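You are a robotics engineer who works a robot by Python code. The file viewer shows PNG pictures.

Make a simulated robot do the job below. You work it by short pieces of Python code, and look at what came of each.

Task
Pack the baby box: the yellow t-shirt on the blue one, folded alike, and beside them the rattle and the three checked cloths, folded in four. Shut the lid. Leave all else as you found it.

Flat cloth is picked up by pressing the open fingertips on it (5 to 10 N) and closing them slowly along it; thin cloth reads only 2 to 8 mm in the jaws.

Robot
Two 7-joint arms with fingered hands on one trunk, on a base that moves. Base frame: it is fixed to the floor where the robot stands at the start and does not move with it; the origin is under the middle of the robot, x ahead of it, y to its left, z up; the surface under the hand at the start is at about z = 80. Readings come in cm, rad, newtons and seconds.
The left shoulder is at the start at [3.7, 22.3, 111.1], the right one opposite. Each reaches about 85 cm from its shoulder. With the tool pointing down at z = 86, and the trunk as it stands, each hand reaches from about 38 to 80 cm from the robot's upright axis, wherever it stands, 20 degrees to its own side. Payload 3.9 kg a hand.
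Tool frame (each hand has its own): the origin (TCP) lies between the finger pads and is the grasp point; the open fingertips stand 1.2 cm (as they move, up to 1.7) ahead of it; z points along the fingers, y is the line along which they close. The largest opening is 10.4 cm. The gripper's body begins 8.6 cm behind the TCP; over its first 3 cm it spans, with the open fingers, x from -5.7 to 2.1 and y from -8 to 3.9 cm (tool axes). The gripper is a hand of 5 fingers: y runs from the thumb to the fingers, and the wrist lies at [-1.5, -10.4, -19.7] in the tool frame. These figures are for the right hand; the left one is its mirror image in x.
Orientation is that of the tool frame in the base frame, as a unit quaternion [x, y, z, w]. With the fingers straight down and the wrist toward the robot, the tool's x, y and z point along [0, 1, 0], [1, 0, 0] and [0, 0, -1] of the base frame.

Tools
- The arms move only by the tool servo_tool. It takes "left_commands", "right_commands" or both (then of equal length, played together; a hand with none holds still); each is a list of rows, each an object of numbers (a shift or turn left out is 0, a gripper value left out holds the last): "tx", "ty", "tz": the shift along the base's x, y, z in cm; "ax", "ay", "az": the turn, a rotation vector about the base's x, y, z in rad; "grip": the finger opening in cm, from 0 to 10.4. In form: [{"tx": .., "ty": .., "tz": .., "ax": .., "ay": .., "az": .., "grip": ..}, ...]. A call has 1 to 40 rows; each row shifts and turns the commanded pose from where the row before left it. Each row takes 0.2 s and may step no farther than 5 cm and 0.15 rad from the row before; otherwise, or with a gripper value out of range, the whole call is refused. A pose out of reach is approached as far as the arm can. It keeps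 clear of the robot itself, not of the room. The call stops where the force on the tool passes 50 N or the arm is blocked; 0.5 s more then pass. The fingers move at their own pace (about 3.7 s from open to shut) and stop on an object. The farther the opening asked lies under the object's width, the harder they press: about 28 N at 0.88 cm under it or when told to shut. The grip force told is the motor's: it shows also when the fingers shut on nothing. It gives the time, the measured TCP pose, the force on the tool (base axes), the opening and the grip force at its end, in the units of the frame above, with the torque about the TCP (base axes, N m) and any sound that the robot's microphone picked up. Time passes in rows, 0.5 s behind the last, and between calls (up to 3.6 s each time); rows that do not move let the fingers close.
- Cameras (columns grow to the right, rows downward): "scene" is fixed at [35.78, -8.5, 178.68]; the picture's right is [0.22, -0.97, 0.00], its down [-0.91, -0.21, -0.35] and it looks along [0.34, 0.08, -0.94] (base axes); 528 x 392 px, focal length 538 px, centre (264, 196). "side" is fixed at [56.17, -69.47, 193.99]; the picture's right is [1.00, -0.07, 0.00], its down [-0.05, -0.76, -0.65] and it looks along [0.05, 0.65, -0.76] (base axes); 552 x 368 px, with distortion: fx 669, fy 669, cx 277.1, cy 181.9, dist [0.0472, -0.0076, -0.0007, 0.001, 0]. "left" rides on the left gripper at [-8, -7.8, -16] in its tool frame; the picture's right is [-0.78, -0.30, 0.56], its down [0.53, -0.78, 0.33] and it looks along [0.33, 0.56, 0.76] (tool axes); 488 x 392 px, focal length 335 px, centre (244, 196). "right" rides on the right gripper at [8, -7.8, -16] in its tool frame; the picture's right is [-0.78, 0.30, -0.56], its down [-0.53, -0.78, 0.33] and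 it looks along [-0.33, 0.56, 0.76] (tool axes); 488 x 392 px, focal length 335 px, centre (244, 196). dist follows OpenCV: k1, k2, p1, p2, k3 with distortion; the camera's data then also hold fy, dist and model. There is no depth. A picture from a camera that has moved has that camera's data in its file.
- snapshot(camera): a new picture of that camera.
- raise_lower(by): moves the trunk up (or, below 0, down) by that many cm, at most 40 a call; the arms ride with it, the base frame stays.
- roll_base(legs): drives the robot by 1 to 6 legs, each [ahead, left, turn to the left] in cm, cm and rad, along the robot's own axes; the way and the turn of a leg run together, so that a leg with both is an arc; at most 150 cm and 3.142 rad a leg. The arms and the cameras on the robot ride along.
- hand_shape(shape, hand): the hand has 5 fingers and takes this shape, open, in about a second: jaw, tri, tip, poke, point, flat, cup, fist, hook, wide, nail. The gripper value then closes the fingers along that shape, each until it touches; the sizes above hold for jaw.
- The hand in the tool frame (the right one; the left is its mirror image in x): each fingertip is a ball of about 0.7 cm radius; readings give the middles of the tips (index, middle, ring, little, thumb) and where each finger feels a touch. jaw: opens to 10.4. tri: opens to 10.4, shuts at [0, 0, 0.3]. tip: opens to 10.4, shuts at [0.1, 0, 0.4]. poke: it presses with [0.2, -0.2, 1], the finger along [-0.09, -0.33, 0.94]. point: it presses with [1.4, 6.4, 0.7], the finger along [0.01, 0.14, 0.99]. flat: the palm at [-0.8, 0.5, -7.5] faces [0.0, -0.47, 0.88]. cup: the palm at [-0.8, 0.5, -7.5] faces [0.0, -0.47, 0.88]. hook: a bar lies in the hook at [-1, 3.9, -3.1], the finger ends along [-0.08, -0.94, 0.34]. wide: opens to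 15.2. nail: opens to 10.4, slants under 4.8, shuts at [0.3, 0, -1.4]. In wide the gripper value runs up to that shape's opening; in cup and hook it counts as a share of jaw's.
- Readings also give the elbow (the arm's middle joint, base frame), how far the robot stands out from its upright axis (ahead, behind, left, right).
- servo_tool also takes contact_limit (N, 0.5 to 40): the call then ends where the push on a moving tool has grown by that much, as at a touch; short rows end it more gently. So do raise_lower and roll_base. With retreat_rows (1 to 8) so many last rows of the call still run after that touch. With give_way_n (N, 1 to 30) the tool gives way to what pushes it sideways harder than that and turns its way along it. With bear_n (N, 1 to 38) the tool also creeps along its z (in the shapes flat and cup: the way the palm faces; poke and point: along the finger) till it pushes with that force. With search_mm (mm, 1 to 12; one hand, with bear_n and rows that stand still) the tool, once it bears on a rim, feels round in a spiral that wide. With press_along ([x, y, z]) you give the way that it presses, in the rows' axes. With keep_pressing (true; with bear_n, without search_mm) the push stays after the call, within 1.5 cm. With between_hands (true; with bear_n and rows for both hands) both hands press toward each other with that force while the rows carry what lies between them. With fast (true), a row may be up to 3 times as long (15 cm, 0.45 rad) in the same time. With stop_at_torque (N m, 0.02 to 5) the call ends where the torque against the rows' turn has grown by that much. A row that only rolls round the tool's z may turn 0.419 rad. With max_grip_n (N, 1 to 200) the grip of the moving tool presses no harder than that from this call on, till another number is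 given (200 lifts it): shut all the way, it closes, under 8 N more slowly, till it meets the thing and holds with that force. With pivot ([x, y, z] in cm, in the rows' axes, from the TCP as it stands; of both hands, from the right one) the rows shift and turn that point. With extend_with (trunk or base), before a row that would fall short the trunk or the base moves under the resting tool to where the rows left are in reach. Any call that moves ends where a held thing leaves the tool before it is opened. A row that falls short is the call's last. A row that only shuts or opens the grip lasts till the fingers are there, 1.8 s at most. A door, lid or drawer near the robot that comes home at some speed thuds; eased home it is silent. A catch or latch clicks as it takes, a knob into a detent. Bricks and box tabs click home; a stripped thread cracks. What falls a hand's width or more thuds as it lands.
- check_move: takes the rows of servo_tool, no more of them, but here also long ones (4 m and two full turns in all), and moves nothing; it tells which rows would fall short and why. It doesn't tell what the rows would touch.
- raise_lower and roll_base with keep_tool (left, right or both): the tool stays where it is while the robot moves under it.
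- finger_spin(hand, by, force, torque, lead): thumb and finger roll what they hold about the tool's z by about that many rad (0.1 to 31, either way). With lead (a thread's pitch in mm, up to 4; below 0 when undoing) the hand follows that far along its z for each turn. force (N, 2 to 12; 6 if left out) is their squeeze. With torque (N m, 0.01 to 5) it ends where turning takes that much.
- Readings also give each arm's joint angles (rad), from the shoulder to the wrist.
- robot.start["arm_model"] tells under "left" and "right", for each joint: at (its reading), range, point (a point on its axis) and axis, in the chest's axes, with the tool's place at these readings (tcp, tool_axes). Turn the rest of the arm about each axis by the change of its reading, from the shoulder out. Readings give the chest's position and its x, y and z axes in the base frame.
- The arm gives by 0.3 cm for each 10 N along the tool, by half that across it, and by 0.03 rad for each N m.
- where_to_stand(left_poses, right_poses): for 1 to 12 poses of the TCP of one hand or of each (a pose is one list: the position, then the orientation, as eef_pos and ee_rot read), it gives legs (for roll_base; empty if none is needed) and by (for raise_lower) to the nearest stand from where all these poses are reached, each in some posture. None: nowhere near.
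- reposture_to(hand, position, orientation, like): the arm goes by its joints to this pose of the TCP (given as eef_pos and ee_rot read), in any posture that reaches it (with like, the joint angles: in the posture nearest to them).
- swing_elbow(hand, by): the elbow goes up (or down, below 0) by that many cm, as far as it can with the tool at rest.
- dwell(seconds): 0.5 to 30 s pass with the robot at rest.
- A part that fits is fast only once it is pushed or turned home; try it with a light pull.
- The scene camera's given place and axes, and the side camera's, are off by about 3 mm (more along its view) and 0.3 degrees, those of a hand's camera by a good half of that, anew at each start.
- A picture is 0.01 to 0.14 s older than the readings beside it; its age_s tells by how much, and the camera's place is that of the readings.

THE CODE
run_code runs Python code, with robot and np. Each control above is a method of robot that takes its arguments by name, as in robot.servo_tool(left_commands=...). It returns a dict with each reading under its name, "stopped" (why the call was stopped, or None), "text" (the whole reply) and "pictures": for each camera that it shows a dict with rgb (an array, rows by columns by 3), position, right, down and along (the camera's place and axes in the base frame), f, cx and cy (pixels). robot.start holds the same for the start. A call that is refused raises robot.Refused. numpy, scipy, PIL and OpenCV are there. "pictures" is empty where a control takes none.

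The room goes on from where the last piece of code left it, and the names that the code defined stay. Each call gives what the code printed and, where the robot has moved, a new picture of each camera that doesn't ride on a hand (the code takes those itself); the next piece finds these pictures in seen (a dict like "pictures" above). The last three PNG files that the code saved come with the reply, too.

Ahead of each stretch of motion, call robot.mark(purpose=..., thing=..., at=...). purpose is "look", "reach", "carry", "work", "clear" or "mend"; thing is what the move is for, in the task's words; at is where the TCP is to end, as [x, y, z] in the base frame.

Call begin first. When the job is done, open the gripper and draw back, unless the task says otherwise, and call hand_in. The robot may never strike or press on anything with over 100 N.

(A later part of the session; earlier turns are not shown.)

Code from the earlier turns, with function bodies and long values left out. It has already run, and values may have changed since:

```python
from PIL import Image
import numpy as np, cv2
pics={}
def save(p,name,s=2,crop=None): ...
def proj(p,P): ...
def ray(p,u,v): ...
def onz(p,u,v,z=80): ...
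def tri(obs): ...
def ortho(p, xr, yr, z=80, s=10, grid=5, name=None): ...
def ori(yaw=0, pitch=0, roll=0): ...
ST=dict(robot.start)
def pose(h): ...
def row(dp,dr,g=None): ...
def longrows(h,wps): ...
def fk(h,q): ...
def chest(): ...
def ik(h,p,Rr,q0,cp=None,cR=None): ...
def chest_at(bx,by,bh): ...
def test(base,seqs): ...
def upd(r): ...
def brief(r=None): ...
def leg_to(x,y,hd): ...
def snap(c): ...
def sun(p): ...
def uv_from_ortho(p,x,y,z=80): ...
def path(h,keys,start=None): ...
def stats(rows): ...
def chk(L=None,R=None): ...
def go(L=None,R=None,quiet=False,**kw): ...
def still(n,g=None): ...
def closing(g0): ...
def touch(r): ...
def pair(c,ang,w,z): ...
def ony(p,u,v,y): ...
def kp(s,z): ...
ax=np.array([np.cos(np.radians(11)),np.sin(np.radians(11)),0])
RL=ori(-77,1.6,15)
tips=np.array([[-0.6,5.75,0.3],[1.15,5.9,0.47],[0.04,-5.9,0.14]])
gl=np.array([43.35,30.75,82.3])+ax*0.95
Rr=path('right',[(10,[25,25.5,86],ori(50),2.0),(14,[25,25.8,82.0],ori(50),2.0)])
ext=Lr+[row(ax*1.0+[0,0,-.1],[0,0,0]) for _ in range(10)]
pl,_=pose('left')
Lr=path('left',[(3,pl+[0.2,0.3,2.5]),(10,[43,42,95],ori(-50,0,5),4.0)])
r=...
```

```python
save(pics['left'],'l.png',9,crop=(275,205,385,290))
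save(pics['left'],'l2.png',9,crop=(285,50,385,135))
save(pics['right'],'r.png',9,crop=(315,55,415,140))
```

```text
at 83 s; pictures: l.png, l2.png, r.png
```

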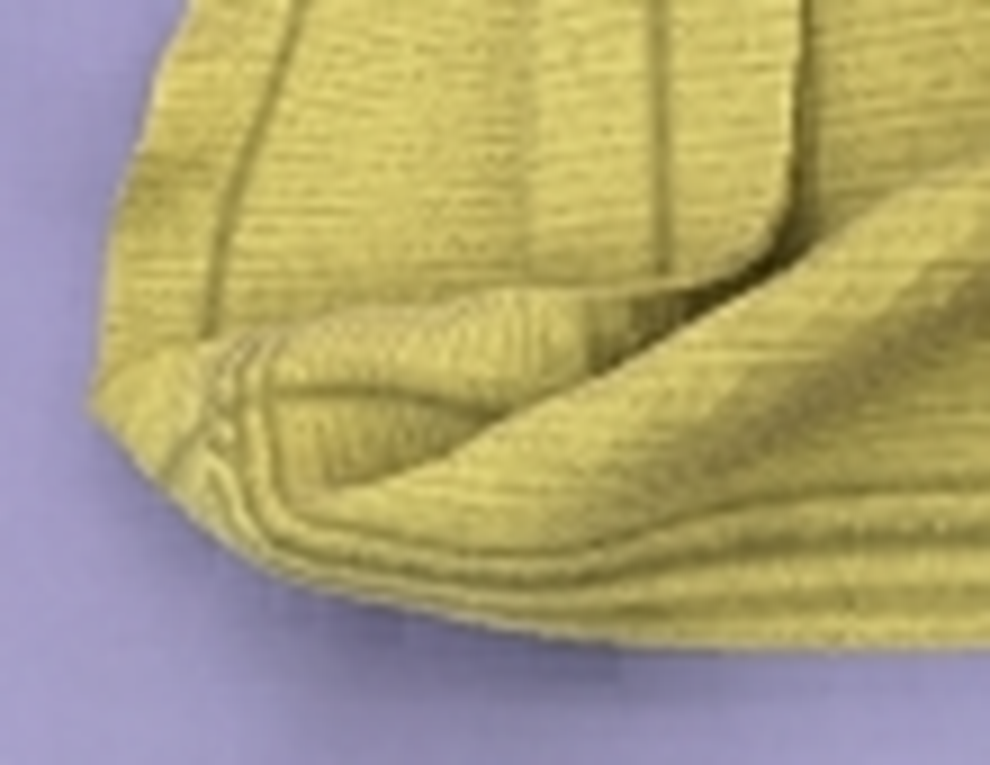

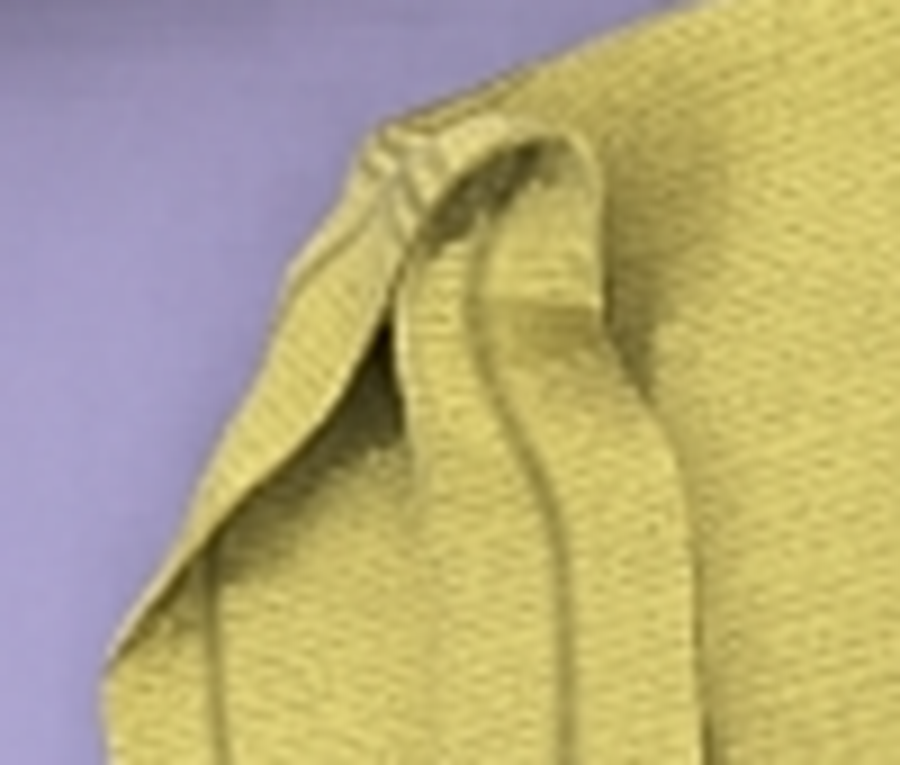

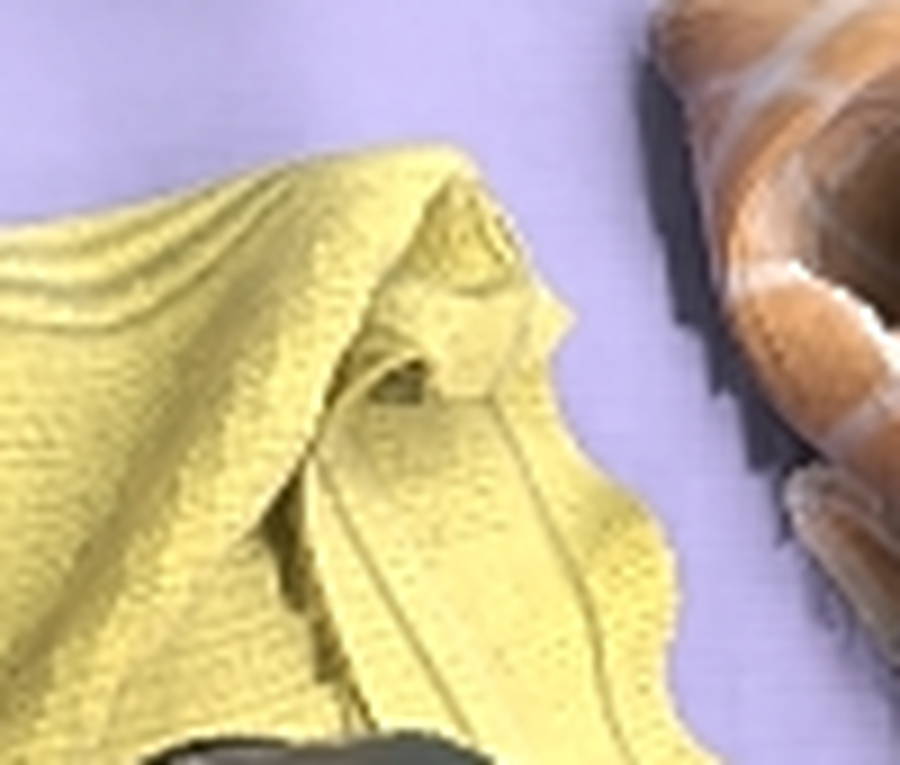

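```python
L,R,sc,sd=[pics[c] for c in('left','right','scene','side')]
print('left seam bend',tri([(L,275+300/9,205+560/9),(R,315+450/9,55+150/9)]))
print('left seam end',tri([(L,275+245/9,205+340/9),(R,315+495/9,55+395/9)]))
print('left roll end',tri([(L,275+585/9,205+300/9),(R,315+400/9,55+355/9)]))
print('left front corner',tri([(L,275+90/9,205+405/9),(R,315+575/9,55+318/9)]))
for z in(81,81.5,82,82.5): print(z,onz(L,285+410/9,50+240/9,z),onz(L,285+560/9,50+135/9,z),onz(L,285+385/9,50+130/9,z))
Image.fromarray(np.vstack([np.hstack([ortho(p,(43,54),(16,28),s=40,z=z,grid=1) for z in(81,82)]) for p in (L,sc)])).save('o1.png')
Image.fromarray(np.vstack([np.hstack([ortho(p,(42,53),(35,47),s=40,z=z,grid=1) for z in(81,82)]) for p in (L,sc)])).save('o2.png')
```

```text
left seam bend (array([46.72384965, 41.59729307, 82.1388423 ]), [array([-1.2, -2.4]), array([-1.9, -1.3])])
left seam end (array([48.75987174, 39.43571174, 80.60423439]), [array([-0.6, -1.3]), array([-1.1, -0.7])])
left roll end (array([44.22140466, 38.56791053, 81.98795702]), [array([-0.6, -1.2]), array([-1. , -0.7])])
left front corner (array([50.31722616, 40.44612339, 81.11275142]), [array([-1. , -2.2]), array([-1.9, -1.1])])
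81 [49.31198532 21.05593027 81.        ] [47.58307781 19.98746178 81.        ] [50.0109411  19.39125689 81.        ]
81.5 [48.99297076 21.41855634 81.5       ] [47.2938412  20.36849068 81.5       ] [49.67988803 19.78255457 81.5       ]
82 [48.6739562  21.78118241 82.        ] [47.00460458 20.74951959 82.        ] [49.34883496 20.17385225 82.        ]
82.5 [48.35494164 22.14380849 82.5       ] [46.71536797 21.13054849 82.5       ] [49.0177819  20.56514992 82.5       ]
at 83 s; pictures: o1.png, o2.png
```

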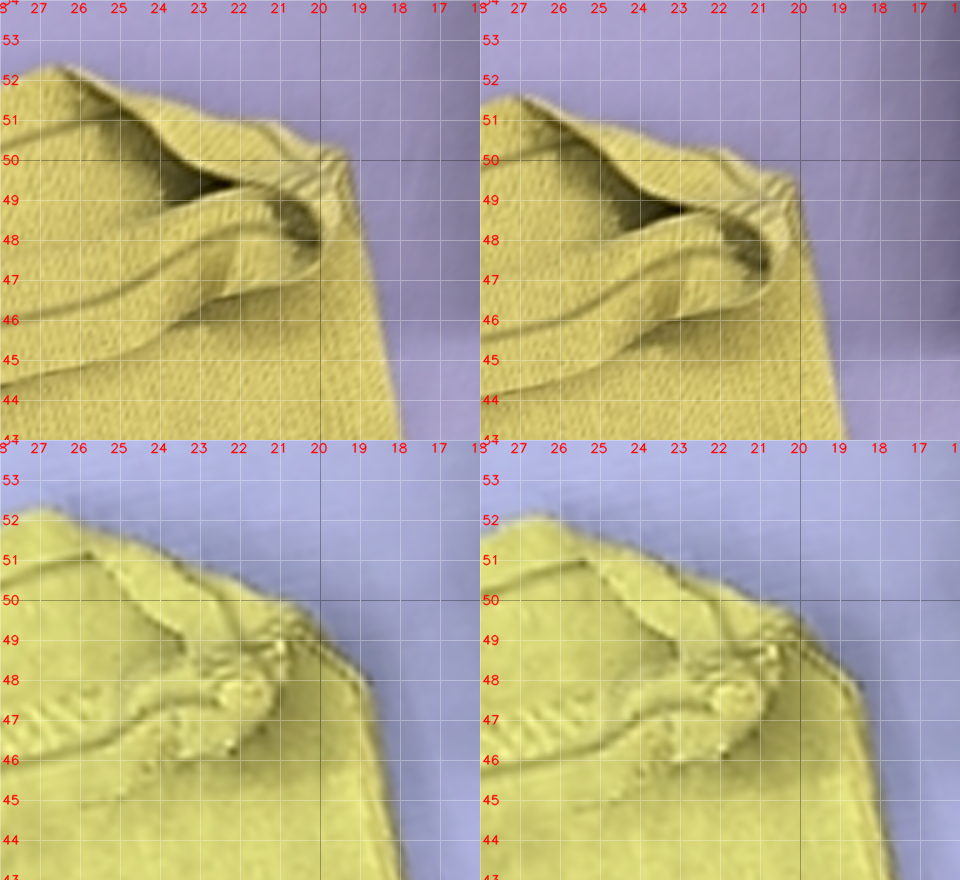

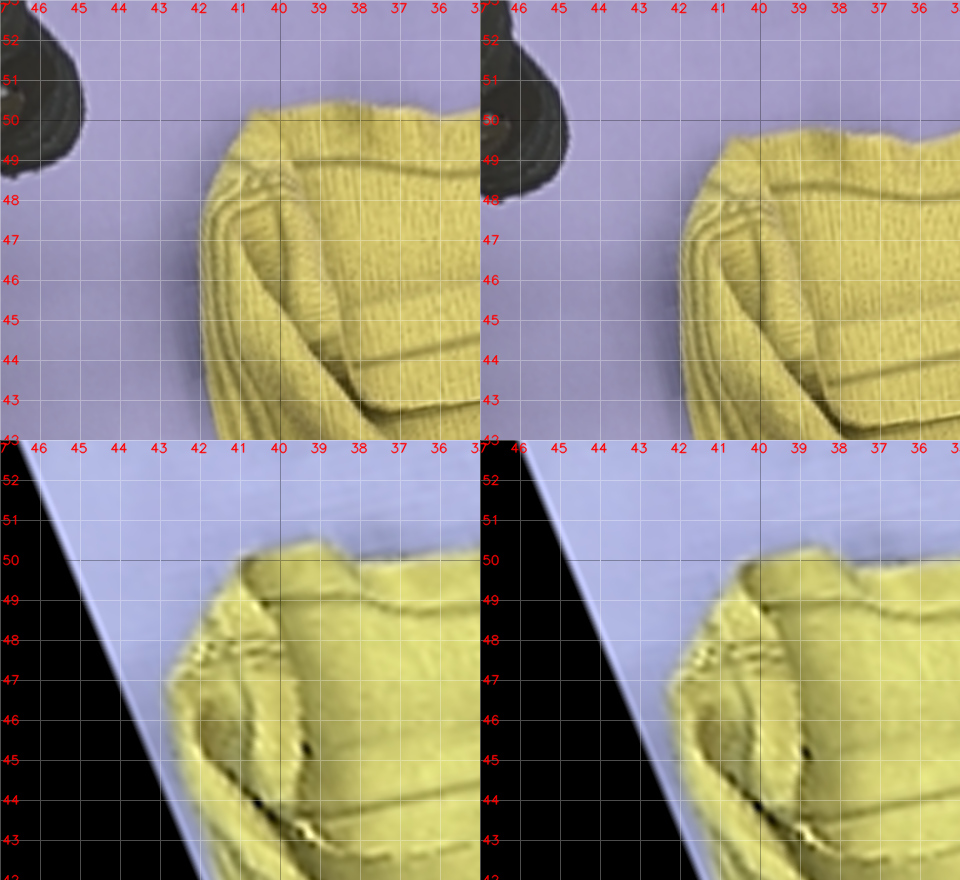

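```python
robot.mark(purpose='mend',thing='yellow t-shirt (straighten the hem)',at=[48.1,40.1,81.6])
Lr=path('left',[(7,[47.8,40.2,86],ori(4),4.0),(12,[48.1,40.1,81.6],ori(4),4.0)])
if chk(Lr):
    r=go(Lr);save(snap('left'),'l0.png',3,crop=(170,130,400,380))
    r=go(closing(4.0));save(snap('left'),'l1.png',3,crop=(170,130,400,380))
    pl,_=pose('left')
    r=go(path('left',[(3,pl+[0,0.5,2.2]),(9,[48.3,44.6,84.5],ori(-15,-5))]))
    save(snap('left'),'l.png')
```

```text
L (12, np.float64(1.82), np.float64(0.135))
['every row is in reach']
t=85.8 stopped=None
left: p=[48.03, 40.05, 81.6] F=[0.0, -0.2, 0.5] gap=3.87 gf=0.1 q=[1.25, 0.54, -1.21, 1.4, 0.76, -1.15, 0.78]
right: p=[25.15, 25.91, 81.34] F=[0.6, 1.4, 6.1] gap=1.47 gf=0.5 q=[1.46, 0.42, -1.72, 2.09, 0.7, -1.14, 1.14]
t=88.6 stopped=None
left: p=[48.02, 40.08, 81.6] F=[0.0, -0.1, 0.3] gap=0.46 gf=28.1 q=[1.25, 0.54, -1.21, 1.4, 0.76, -1.15, 0.78]
right: p=[25.15, 25.91, 81.34] F=[0.6, 1.2, 6.1] gap=1.47 gf=0.4 q=[1.46, 0.42, -1.72, 2.09, 0.7, -1.14, 1.14]
t=90.0 stopped=stopped in row 4 (left hand): the held thing left the tool; the commanded pose is now the measured one
left: p=[48.12, 40.78, 83.96] F=[-0.1, -0.1, -0.1] gap=0.11 gf=27.8 q=[1.3, 0.56, -1.21, 1.41, 0.83, -1.17, 0.73]
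right: p=[25.15, 25.91, 81.34] F=[0.6, 1.3, 6.5] gap=1.47 gf=0.9 q=[1.46, 0.42, -1.72, 2.09, 0.7, -1.13, 1.14]
at 90 s; pictures: scene, side, l0.png, l1.png, l.png
```

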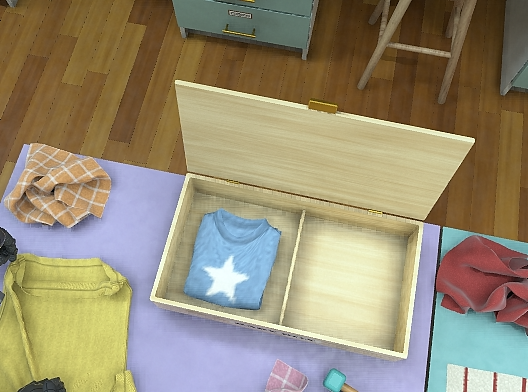

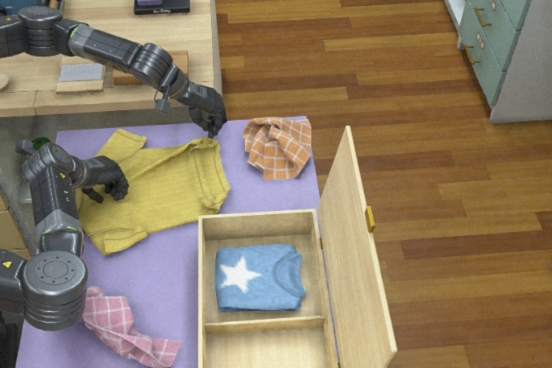

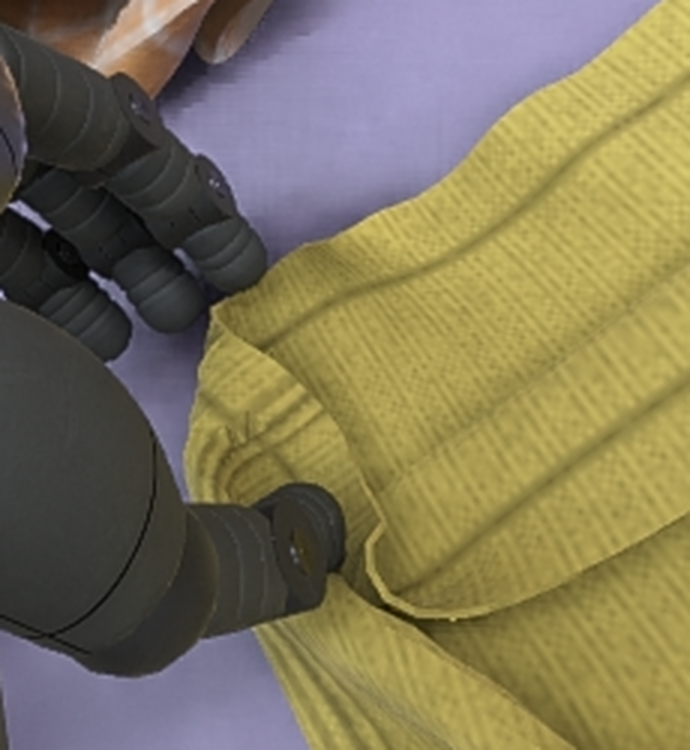

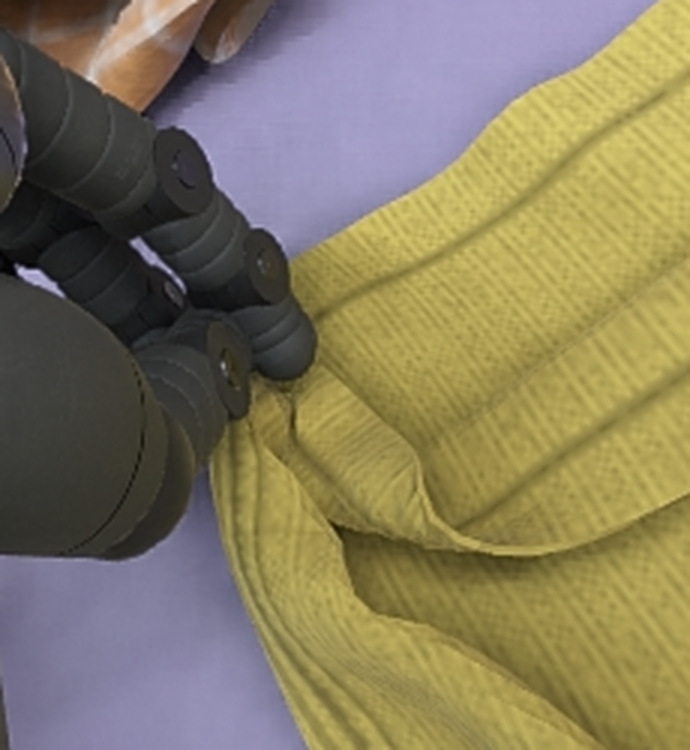

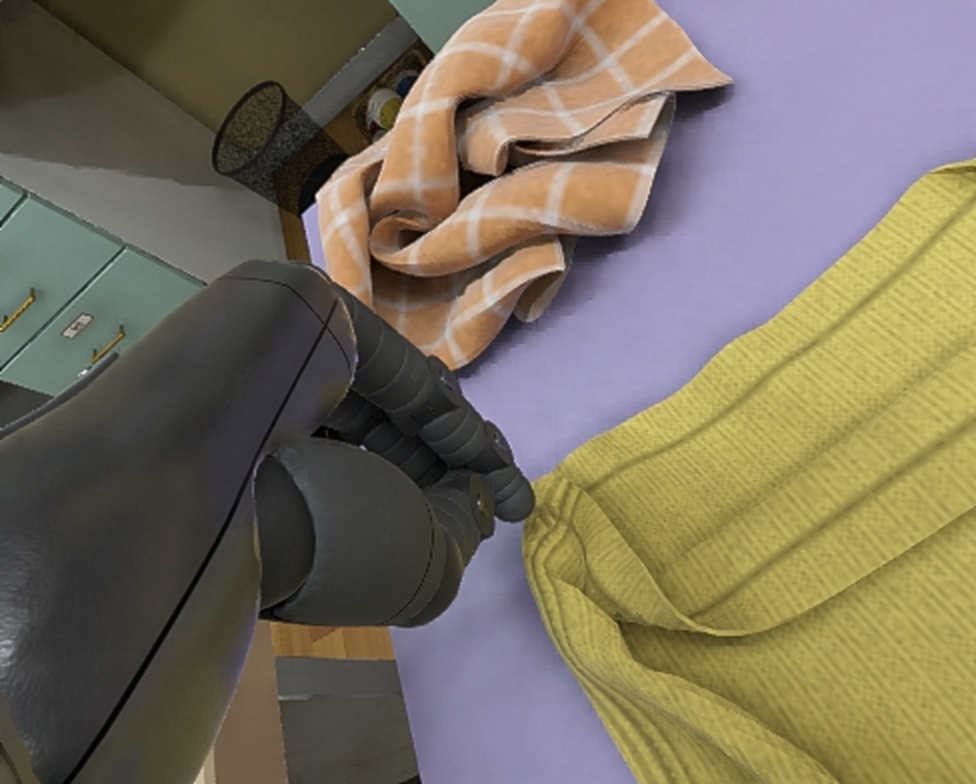

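```python
for c in pics: snap(c)
L,R,sc,sd=[pics[c] for c in('left','right','scene','side')]
Image.fromarray(np.vstack([np.hstack([ortho(p,(41,53),(34,47),s=38,z=z,grid=1) for z in(80.5,81.5)]) for p in (L,sc)])).save('o2.png')
save(R,'r.png',9,crop=(315,55,415,140))
print(ST['left_fingertips'])
```

```text
[[-0.43, 0.4, 0.17], [1.2, 0.53, 0.35], [2.86, 0.3, -0.01], [4.2, 0.54, -1.13], [0.32, 1.14, -0.49]]
at 90 s; pictures: o2.png, r.png
```

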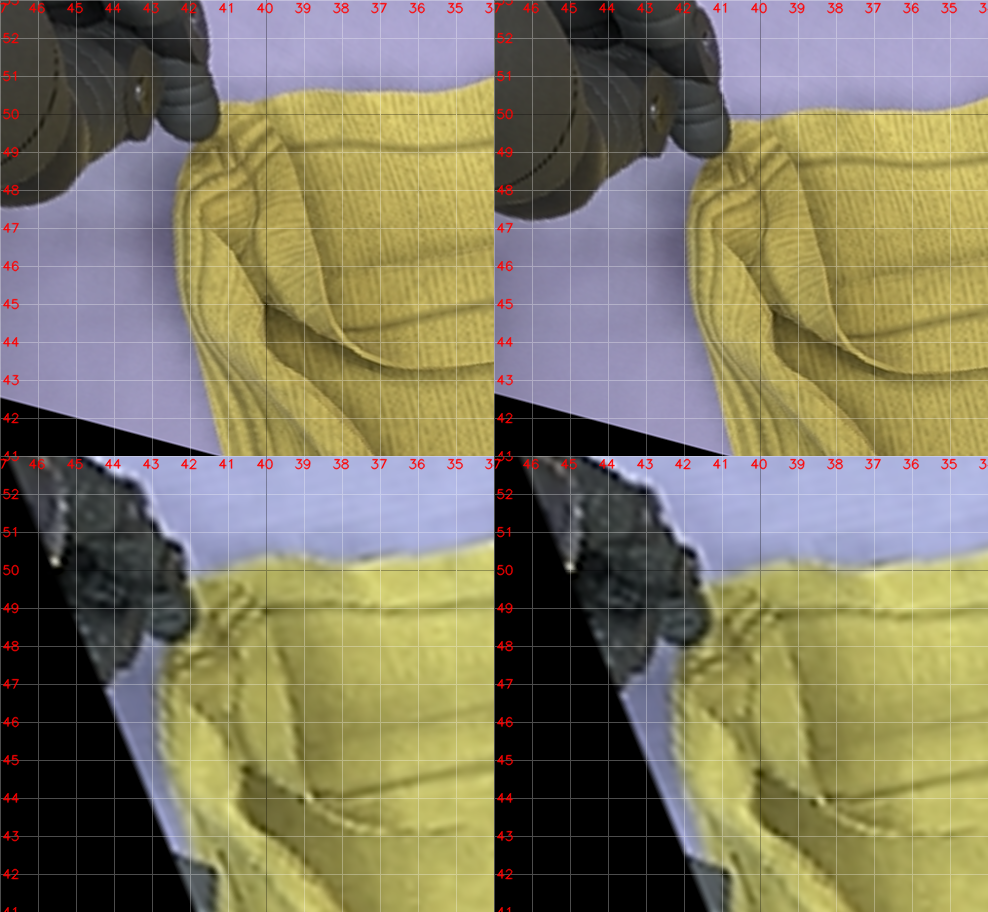

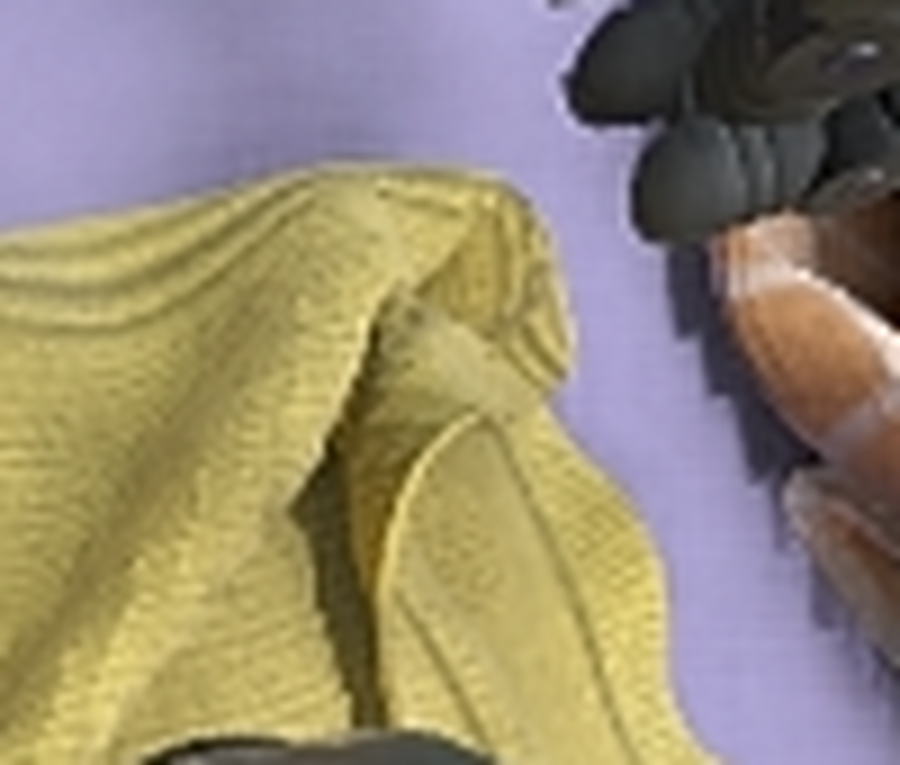

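```python
robot.mark(purpose='mend',thing='yellow t-shirt (straighten the hem)',at=[47.0,41.0,81.3])
Lr=path('left',[(10,[47.0,41.1,85],ori(-76,3),3.2),(14,[47.0,41.0,82.0],ori(-76,3),3.2)])
if chk(Lr):
    r=go(Lr,quiet=True)
    r=go(still(4),bear_n=6);save(snap('left'),'l0.png',3,crop=(170,130,400,380))
    r=go(closing(3.2),bear_n=6,max_grip_n=15);print(ST['left_fingertips']);save(snap('left'),'l1.png',3,crop=(170,130,400,380))
    save(snap('right'),'r.png',6,crop=(280,20,430,150))
```

```text
L (14, np.float64(1.03), np.float64(0.137))
['every row is in reach']
t=94.5 stopped=None
left: p=[47.02, 40.99, 81.33] F=[-0.5, 0.3, 6.6] gap=3.32 gf=0.1 q=[1.32, 0.38, -1.05, 0.7, 1.75, -1.35, -1.32]
right: p=[25.13, 25.89, 81.34] F=[0.9, 1.4, 6.1] gap=1.47 gf=0.9 q=[1.46, 0.42, -1.72, 2.09, 0.7, -1.13, 1.14]
t=97.2 stopped=None
left: p=[47.04, 40.86, 81.1] F=[-0.2, -0.1, 6.7] gap=1.21 gf=15.1 q=[1.32, 0.38, -1.05, 0.69, 1.75, -1.35, -1.33]
right: p=[25.14, 25.89, 81.34] F=[1.1, 1.5, 6.2] gap=1.47 gf=0.3 q=[1.46, 0.42, -1.72, 2.09, 0.7, -1.13, 1.14]
[[-0.5, 1.08, 0.26], [1.05, 1.06, 0.23], [2.79, 0.8, 0.01], [4.31, 1.04, -1.17], [-0.14, -0.4, 0.05]]
at 97 s; pictures: scene, side, l0.png, l1.png, r.png
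```

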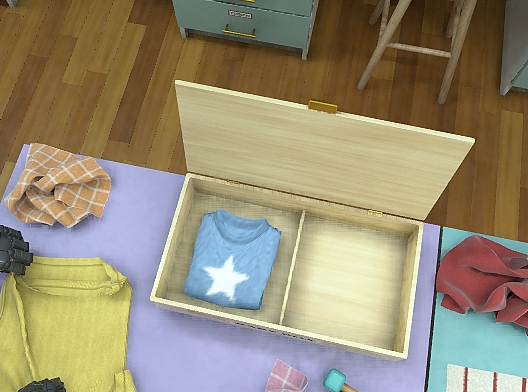

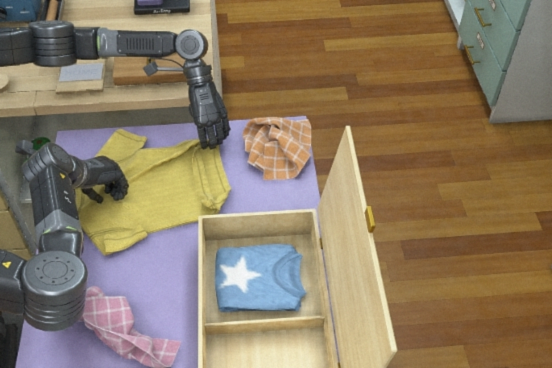

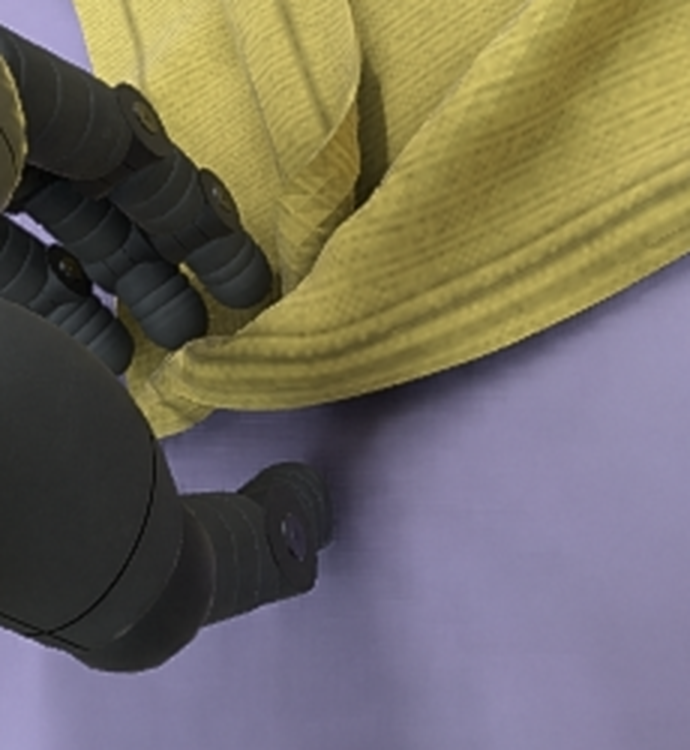

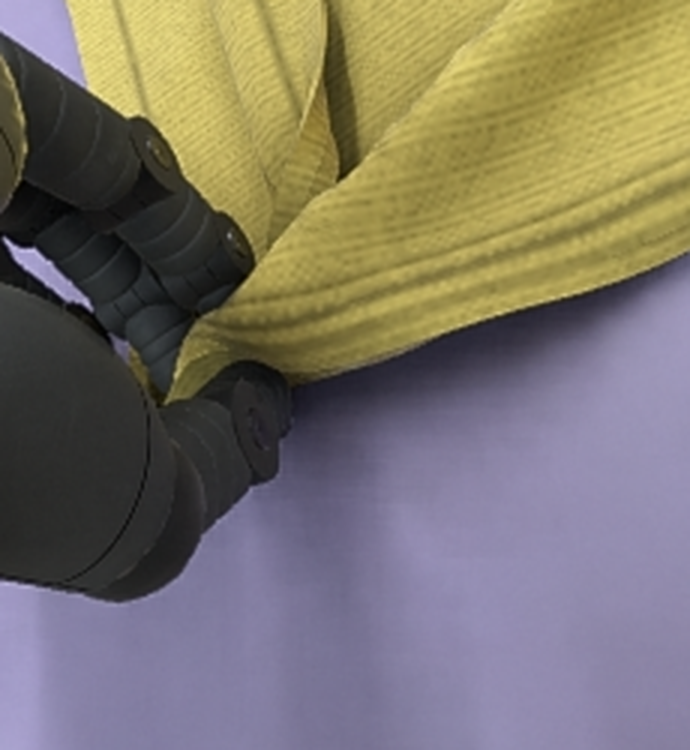

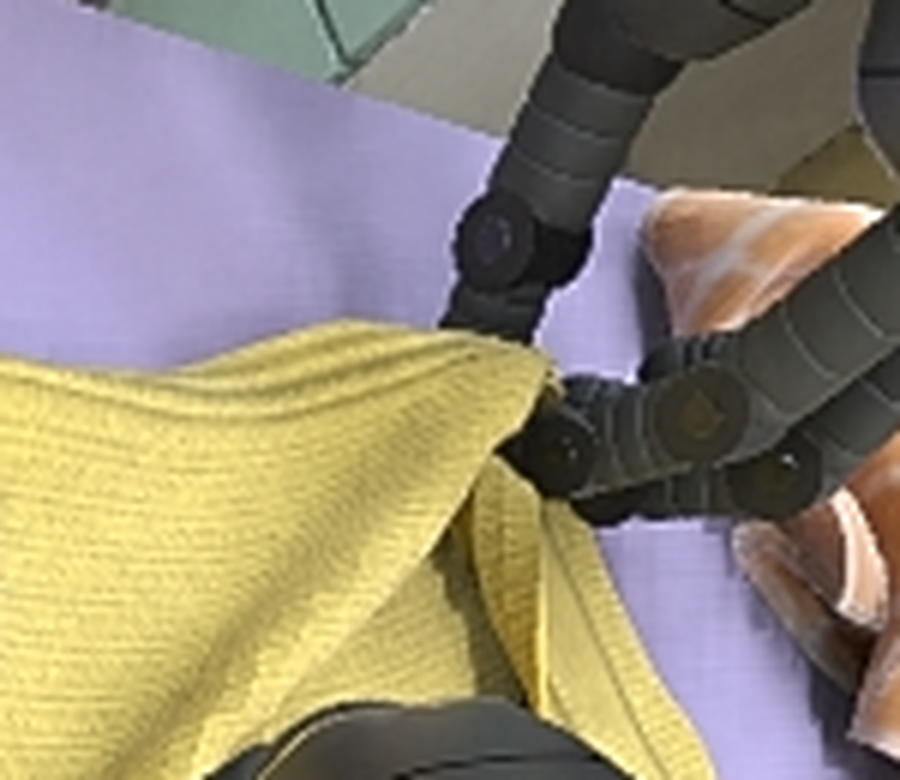

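```python
robot.mark(purpose='mend',thing='yellow t-shirt (straighten the hem)',at=[48.3,20.9,81.3])
pl,_=pose('left');pr,_=pose('right')
Lr=path('left',[(3,pl+[0,0.3,1.3]),(7,pl+[0,2.0,2.0]),(16,None)])
Rr=path('right',[(3,pr+[0,0,0]),(6,pr+[1,-0.5,4],None,4.0),(16,[48.0,21.2,86.5],ori(82,2),4.0)])
if chk(Lr,Rr):
    r=go(Lr,Rr)
    for c in pics: snap(c)
    save(pics['right'],'r.png');save(pics['left'],'l.png')
    Image.fromarray(np.hstack([ortho(pics['right'],(42,55),(15,28),s=38,z=z,grid=1) for z in(80.4,81.6)])).save('o2.png')
```

```text
L (16, np.float64(0.62), np.float64(0.0))
R (16, np.float64(3.54), np.float64(0.056))
['every row is in reach']
t=101.0 stopped=None
left: p=[47.02, 42.94, 82.8] F=[-0.2, -0.3, 0.1] gap=0.33 gf=15.5 q=[1.35, 0.41, -1.03, 0.69, 1.75, -1.4, -1.34]
right: p=[47.97, 21.17, 86.28] F=[-0.1, 0.4, 0.0] gap=4.03 gf=0.1 q=[1.52, 0.39, -1.49, 1.1, 1.85, -0.99, -0.7]
at 101 s; pictures: scene, side, r.png, l.png, o2.png
```

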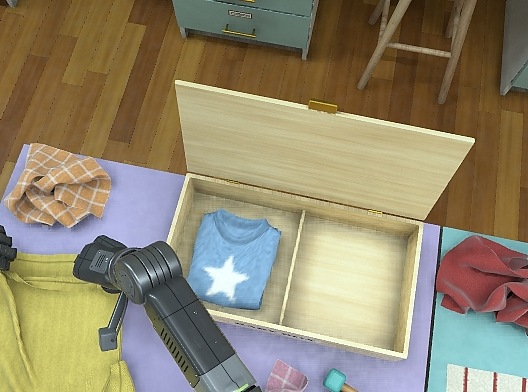

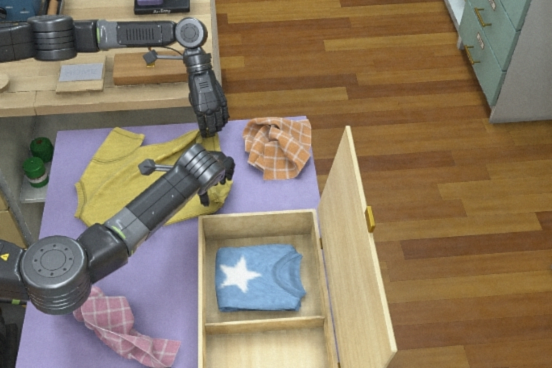

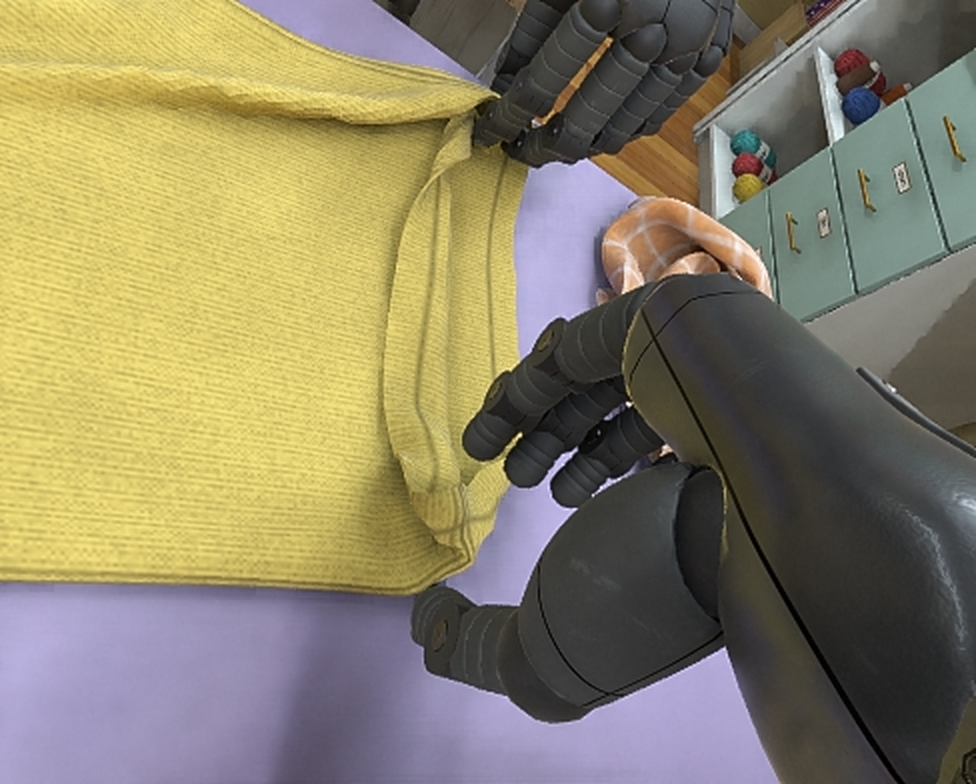

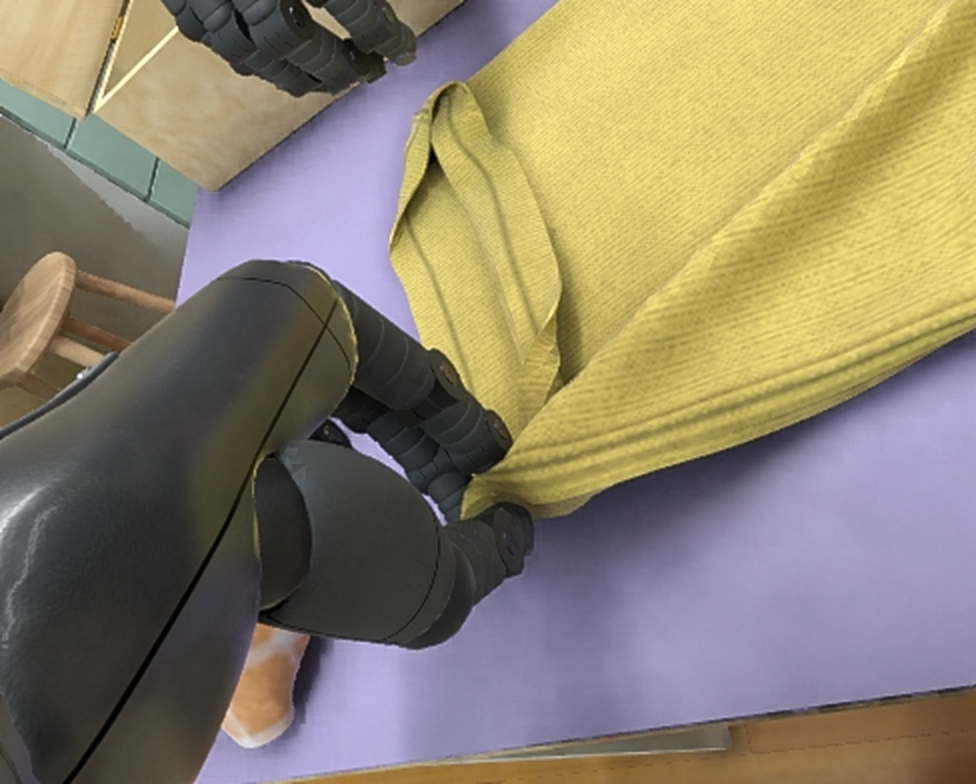

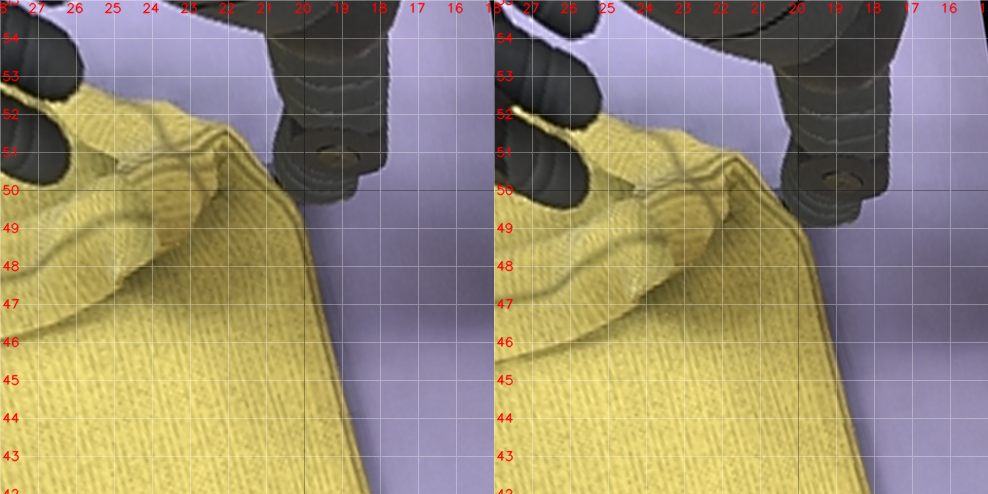

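```python
Rr=path('right',[(3,[49.6,22.1,84.3]),(6,[49.8,22.2,81.9])])
r=go(R=Rr,quiet=True)
r=go(R=still(4),bear_n=6);save(snap('right'),'r0.png',3,crop=(90,130,320,380))
r=go(R=closing(4.0),bear_n=6,max_grip_n=15);print(ST['right_fingertips'])
pl,_=pose('left');pr,_=pose('right')
Lr=path('left',[(3,pl+[0.1,0.3,0.6]),(8,[47.6,44.0,84.6])])
Rr=path('right',[(3,pr+[0.3,-0.1,1.5]),(8,[52.0,21.8,84.6])])
if chk(Lr,Rr): r=go(Lr,Rr)
save(snap('right'),'r.png');save(snap('left'),'l.png')
```

```text
t=103.8 stopped=None
left: p=[47.02, 42.94, 82.79] F=[-0.2, -0.3, 0.0] gap=0.33 gf=15.1 q=[1.35, 0.41, -1.03, 0.69, 1.75, -1.4, -1.34]
right: p=[49.85, 22.23, 81.27] F=[-0.6, -0.4, 6.2] gap=4.05 gf=0.0 q=[1.44, 0.28, -1.45, 0.88, 1.86, -0.97, -0.85]
t=108.0 stopped=None
left: p=[47.04, 42.97, 82.76] F=[-0.1, -0.7, -0.1] gap=0.33 gf=14.6 q=[1.35, 0.4, -1.03, 0.68, 1.75, -1.4, -1.34]
right: p=[49.89, 22.35, 81.24] F=[1.1, 1.4, 6.8] gap=0.79 gf=15.3 q=[1.43, 0.28, -1.45, 0.88, 1.86, -0.97, -0.85]
[[0.6, 1.12, 0.34], [-0.98, 0.94, 0.26], [-2.81, 0.64, -0.02], [-4.28, 0.87, -1.16], [0.11, -0.53, 0.14]]
L (8, np.float64(0.34), np.float64(0.0))
R (8, np.float64(0.6), np.float64(0.0))
['every row is in reach']
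t=110.2 stopped=None
left: p=[47.65, 43.96, 84.63] F=[0.4, -2.2, -0.1] gap=0.33 gf=14.7 q=[1.39, 0.39, -1.02, 0.62, 1.75, -1.44, -1.37]
right: p=[51.94, 21.66, 84.21] F=[0.0, 2.2, 0.2] gap=0.75 gf=14.8 q=[1.48, 0.23, -1.41, 0.76, 1.88, -1.06, -0.91]
at 111 s; pictures: scene, side, r0.png, r.png, l.png
```

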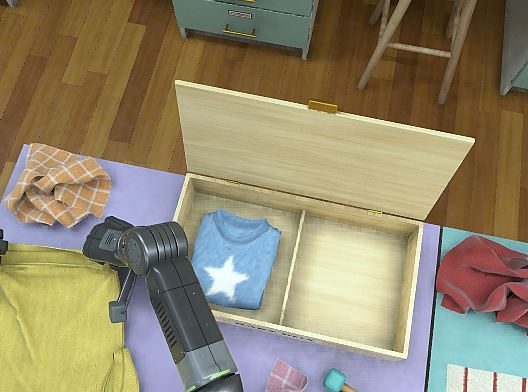

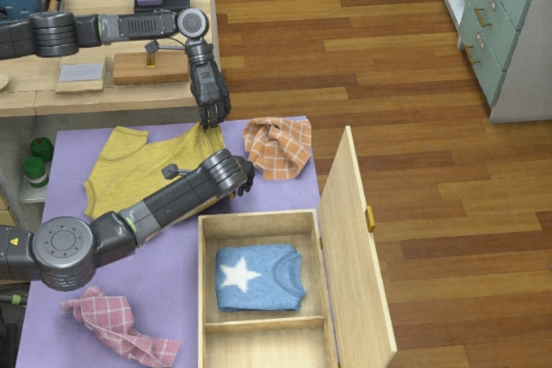

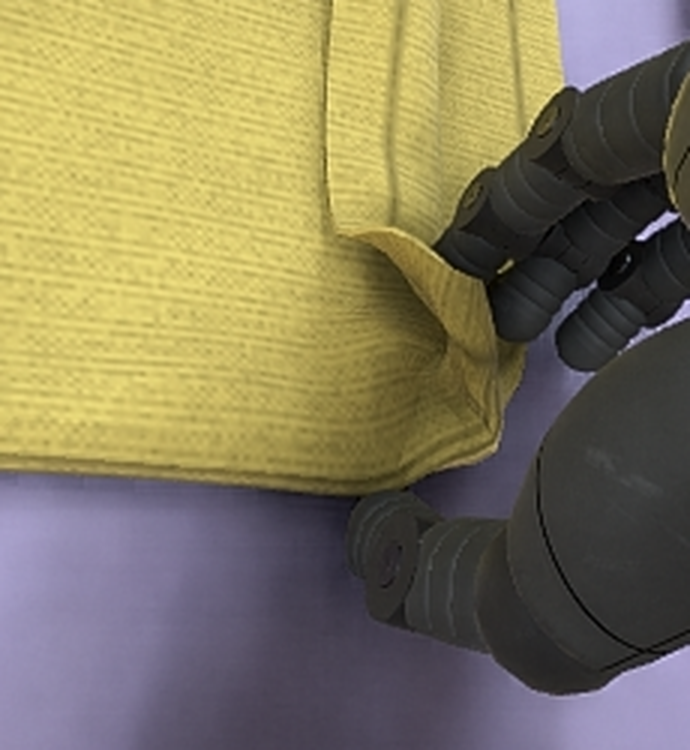

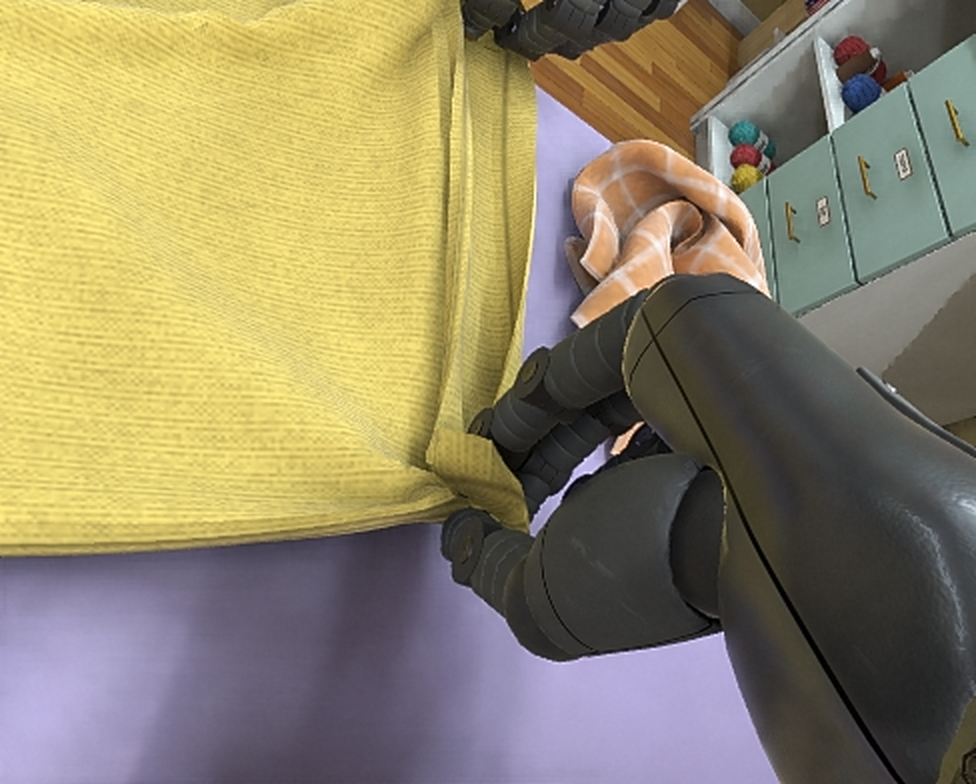

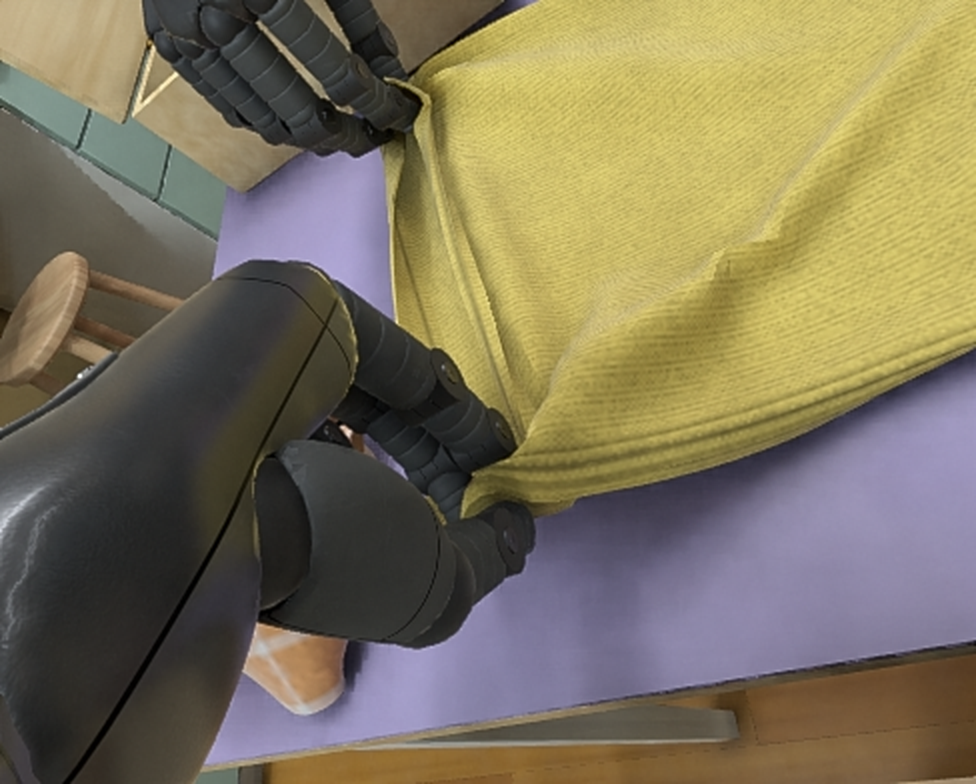

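```python
Lr=path('left',[(5,[47.7,43.8,82.2]),(24,None)])
Rr=path('right',[(5,[52.0,22.1,81.9]),(7,None,None,3.0),(10,[52.0,21.8,82.6],None,3.0),(14,[50,23,88],None,3.2),(24,[27,36,95],ori(82),3.2)])
if chk(Lr,Rr):
    robot.mark(purpose='reach',thing='yellow t-shirt (left sleeve)',at=[29,45,81.3])
    r=go(Lr,Rr)
    for c in pics: snap(c)
    save(pics['right'],'r.png');save(pics['left'],'l.png')
    Image.fromarray(np.hstack([ortho(pics[c],(12,58),(4,52),s=17,z=80.3) for c in('side','scene')])).save('o1.png')
```

```text
L (24, np.float64(0.65), np.float64(0.0))
R (24, np.float64(4.0), np.float64(0.003))
['every row is in reach']
t=117.3 stopped=None
left: p=[47.53, 43.86, 82.2] F=[-0.2, -0.4, -0.2] gap=0.31 gf=14.8 q=[1.36, 0.37, -1.02, 0.58, 1.74, -1.42, -1.41]
right: p=[26.98, 36.0, 95.02] F=[0.0, 0.0, 0.3] gap=3.3 gf=0.1 q=[1.77, 0.18, -1.58, 1.68, 1.51, -0.94, 0.26]
at 117 s; pictures: scene, side, r.png, l.png, o1.png
```

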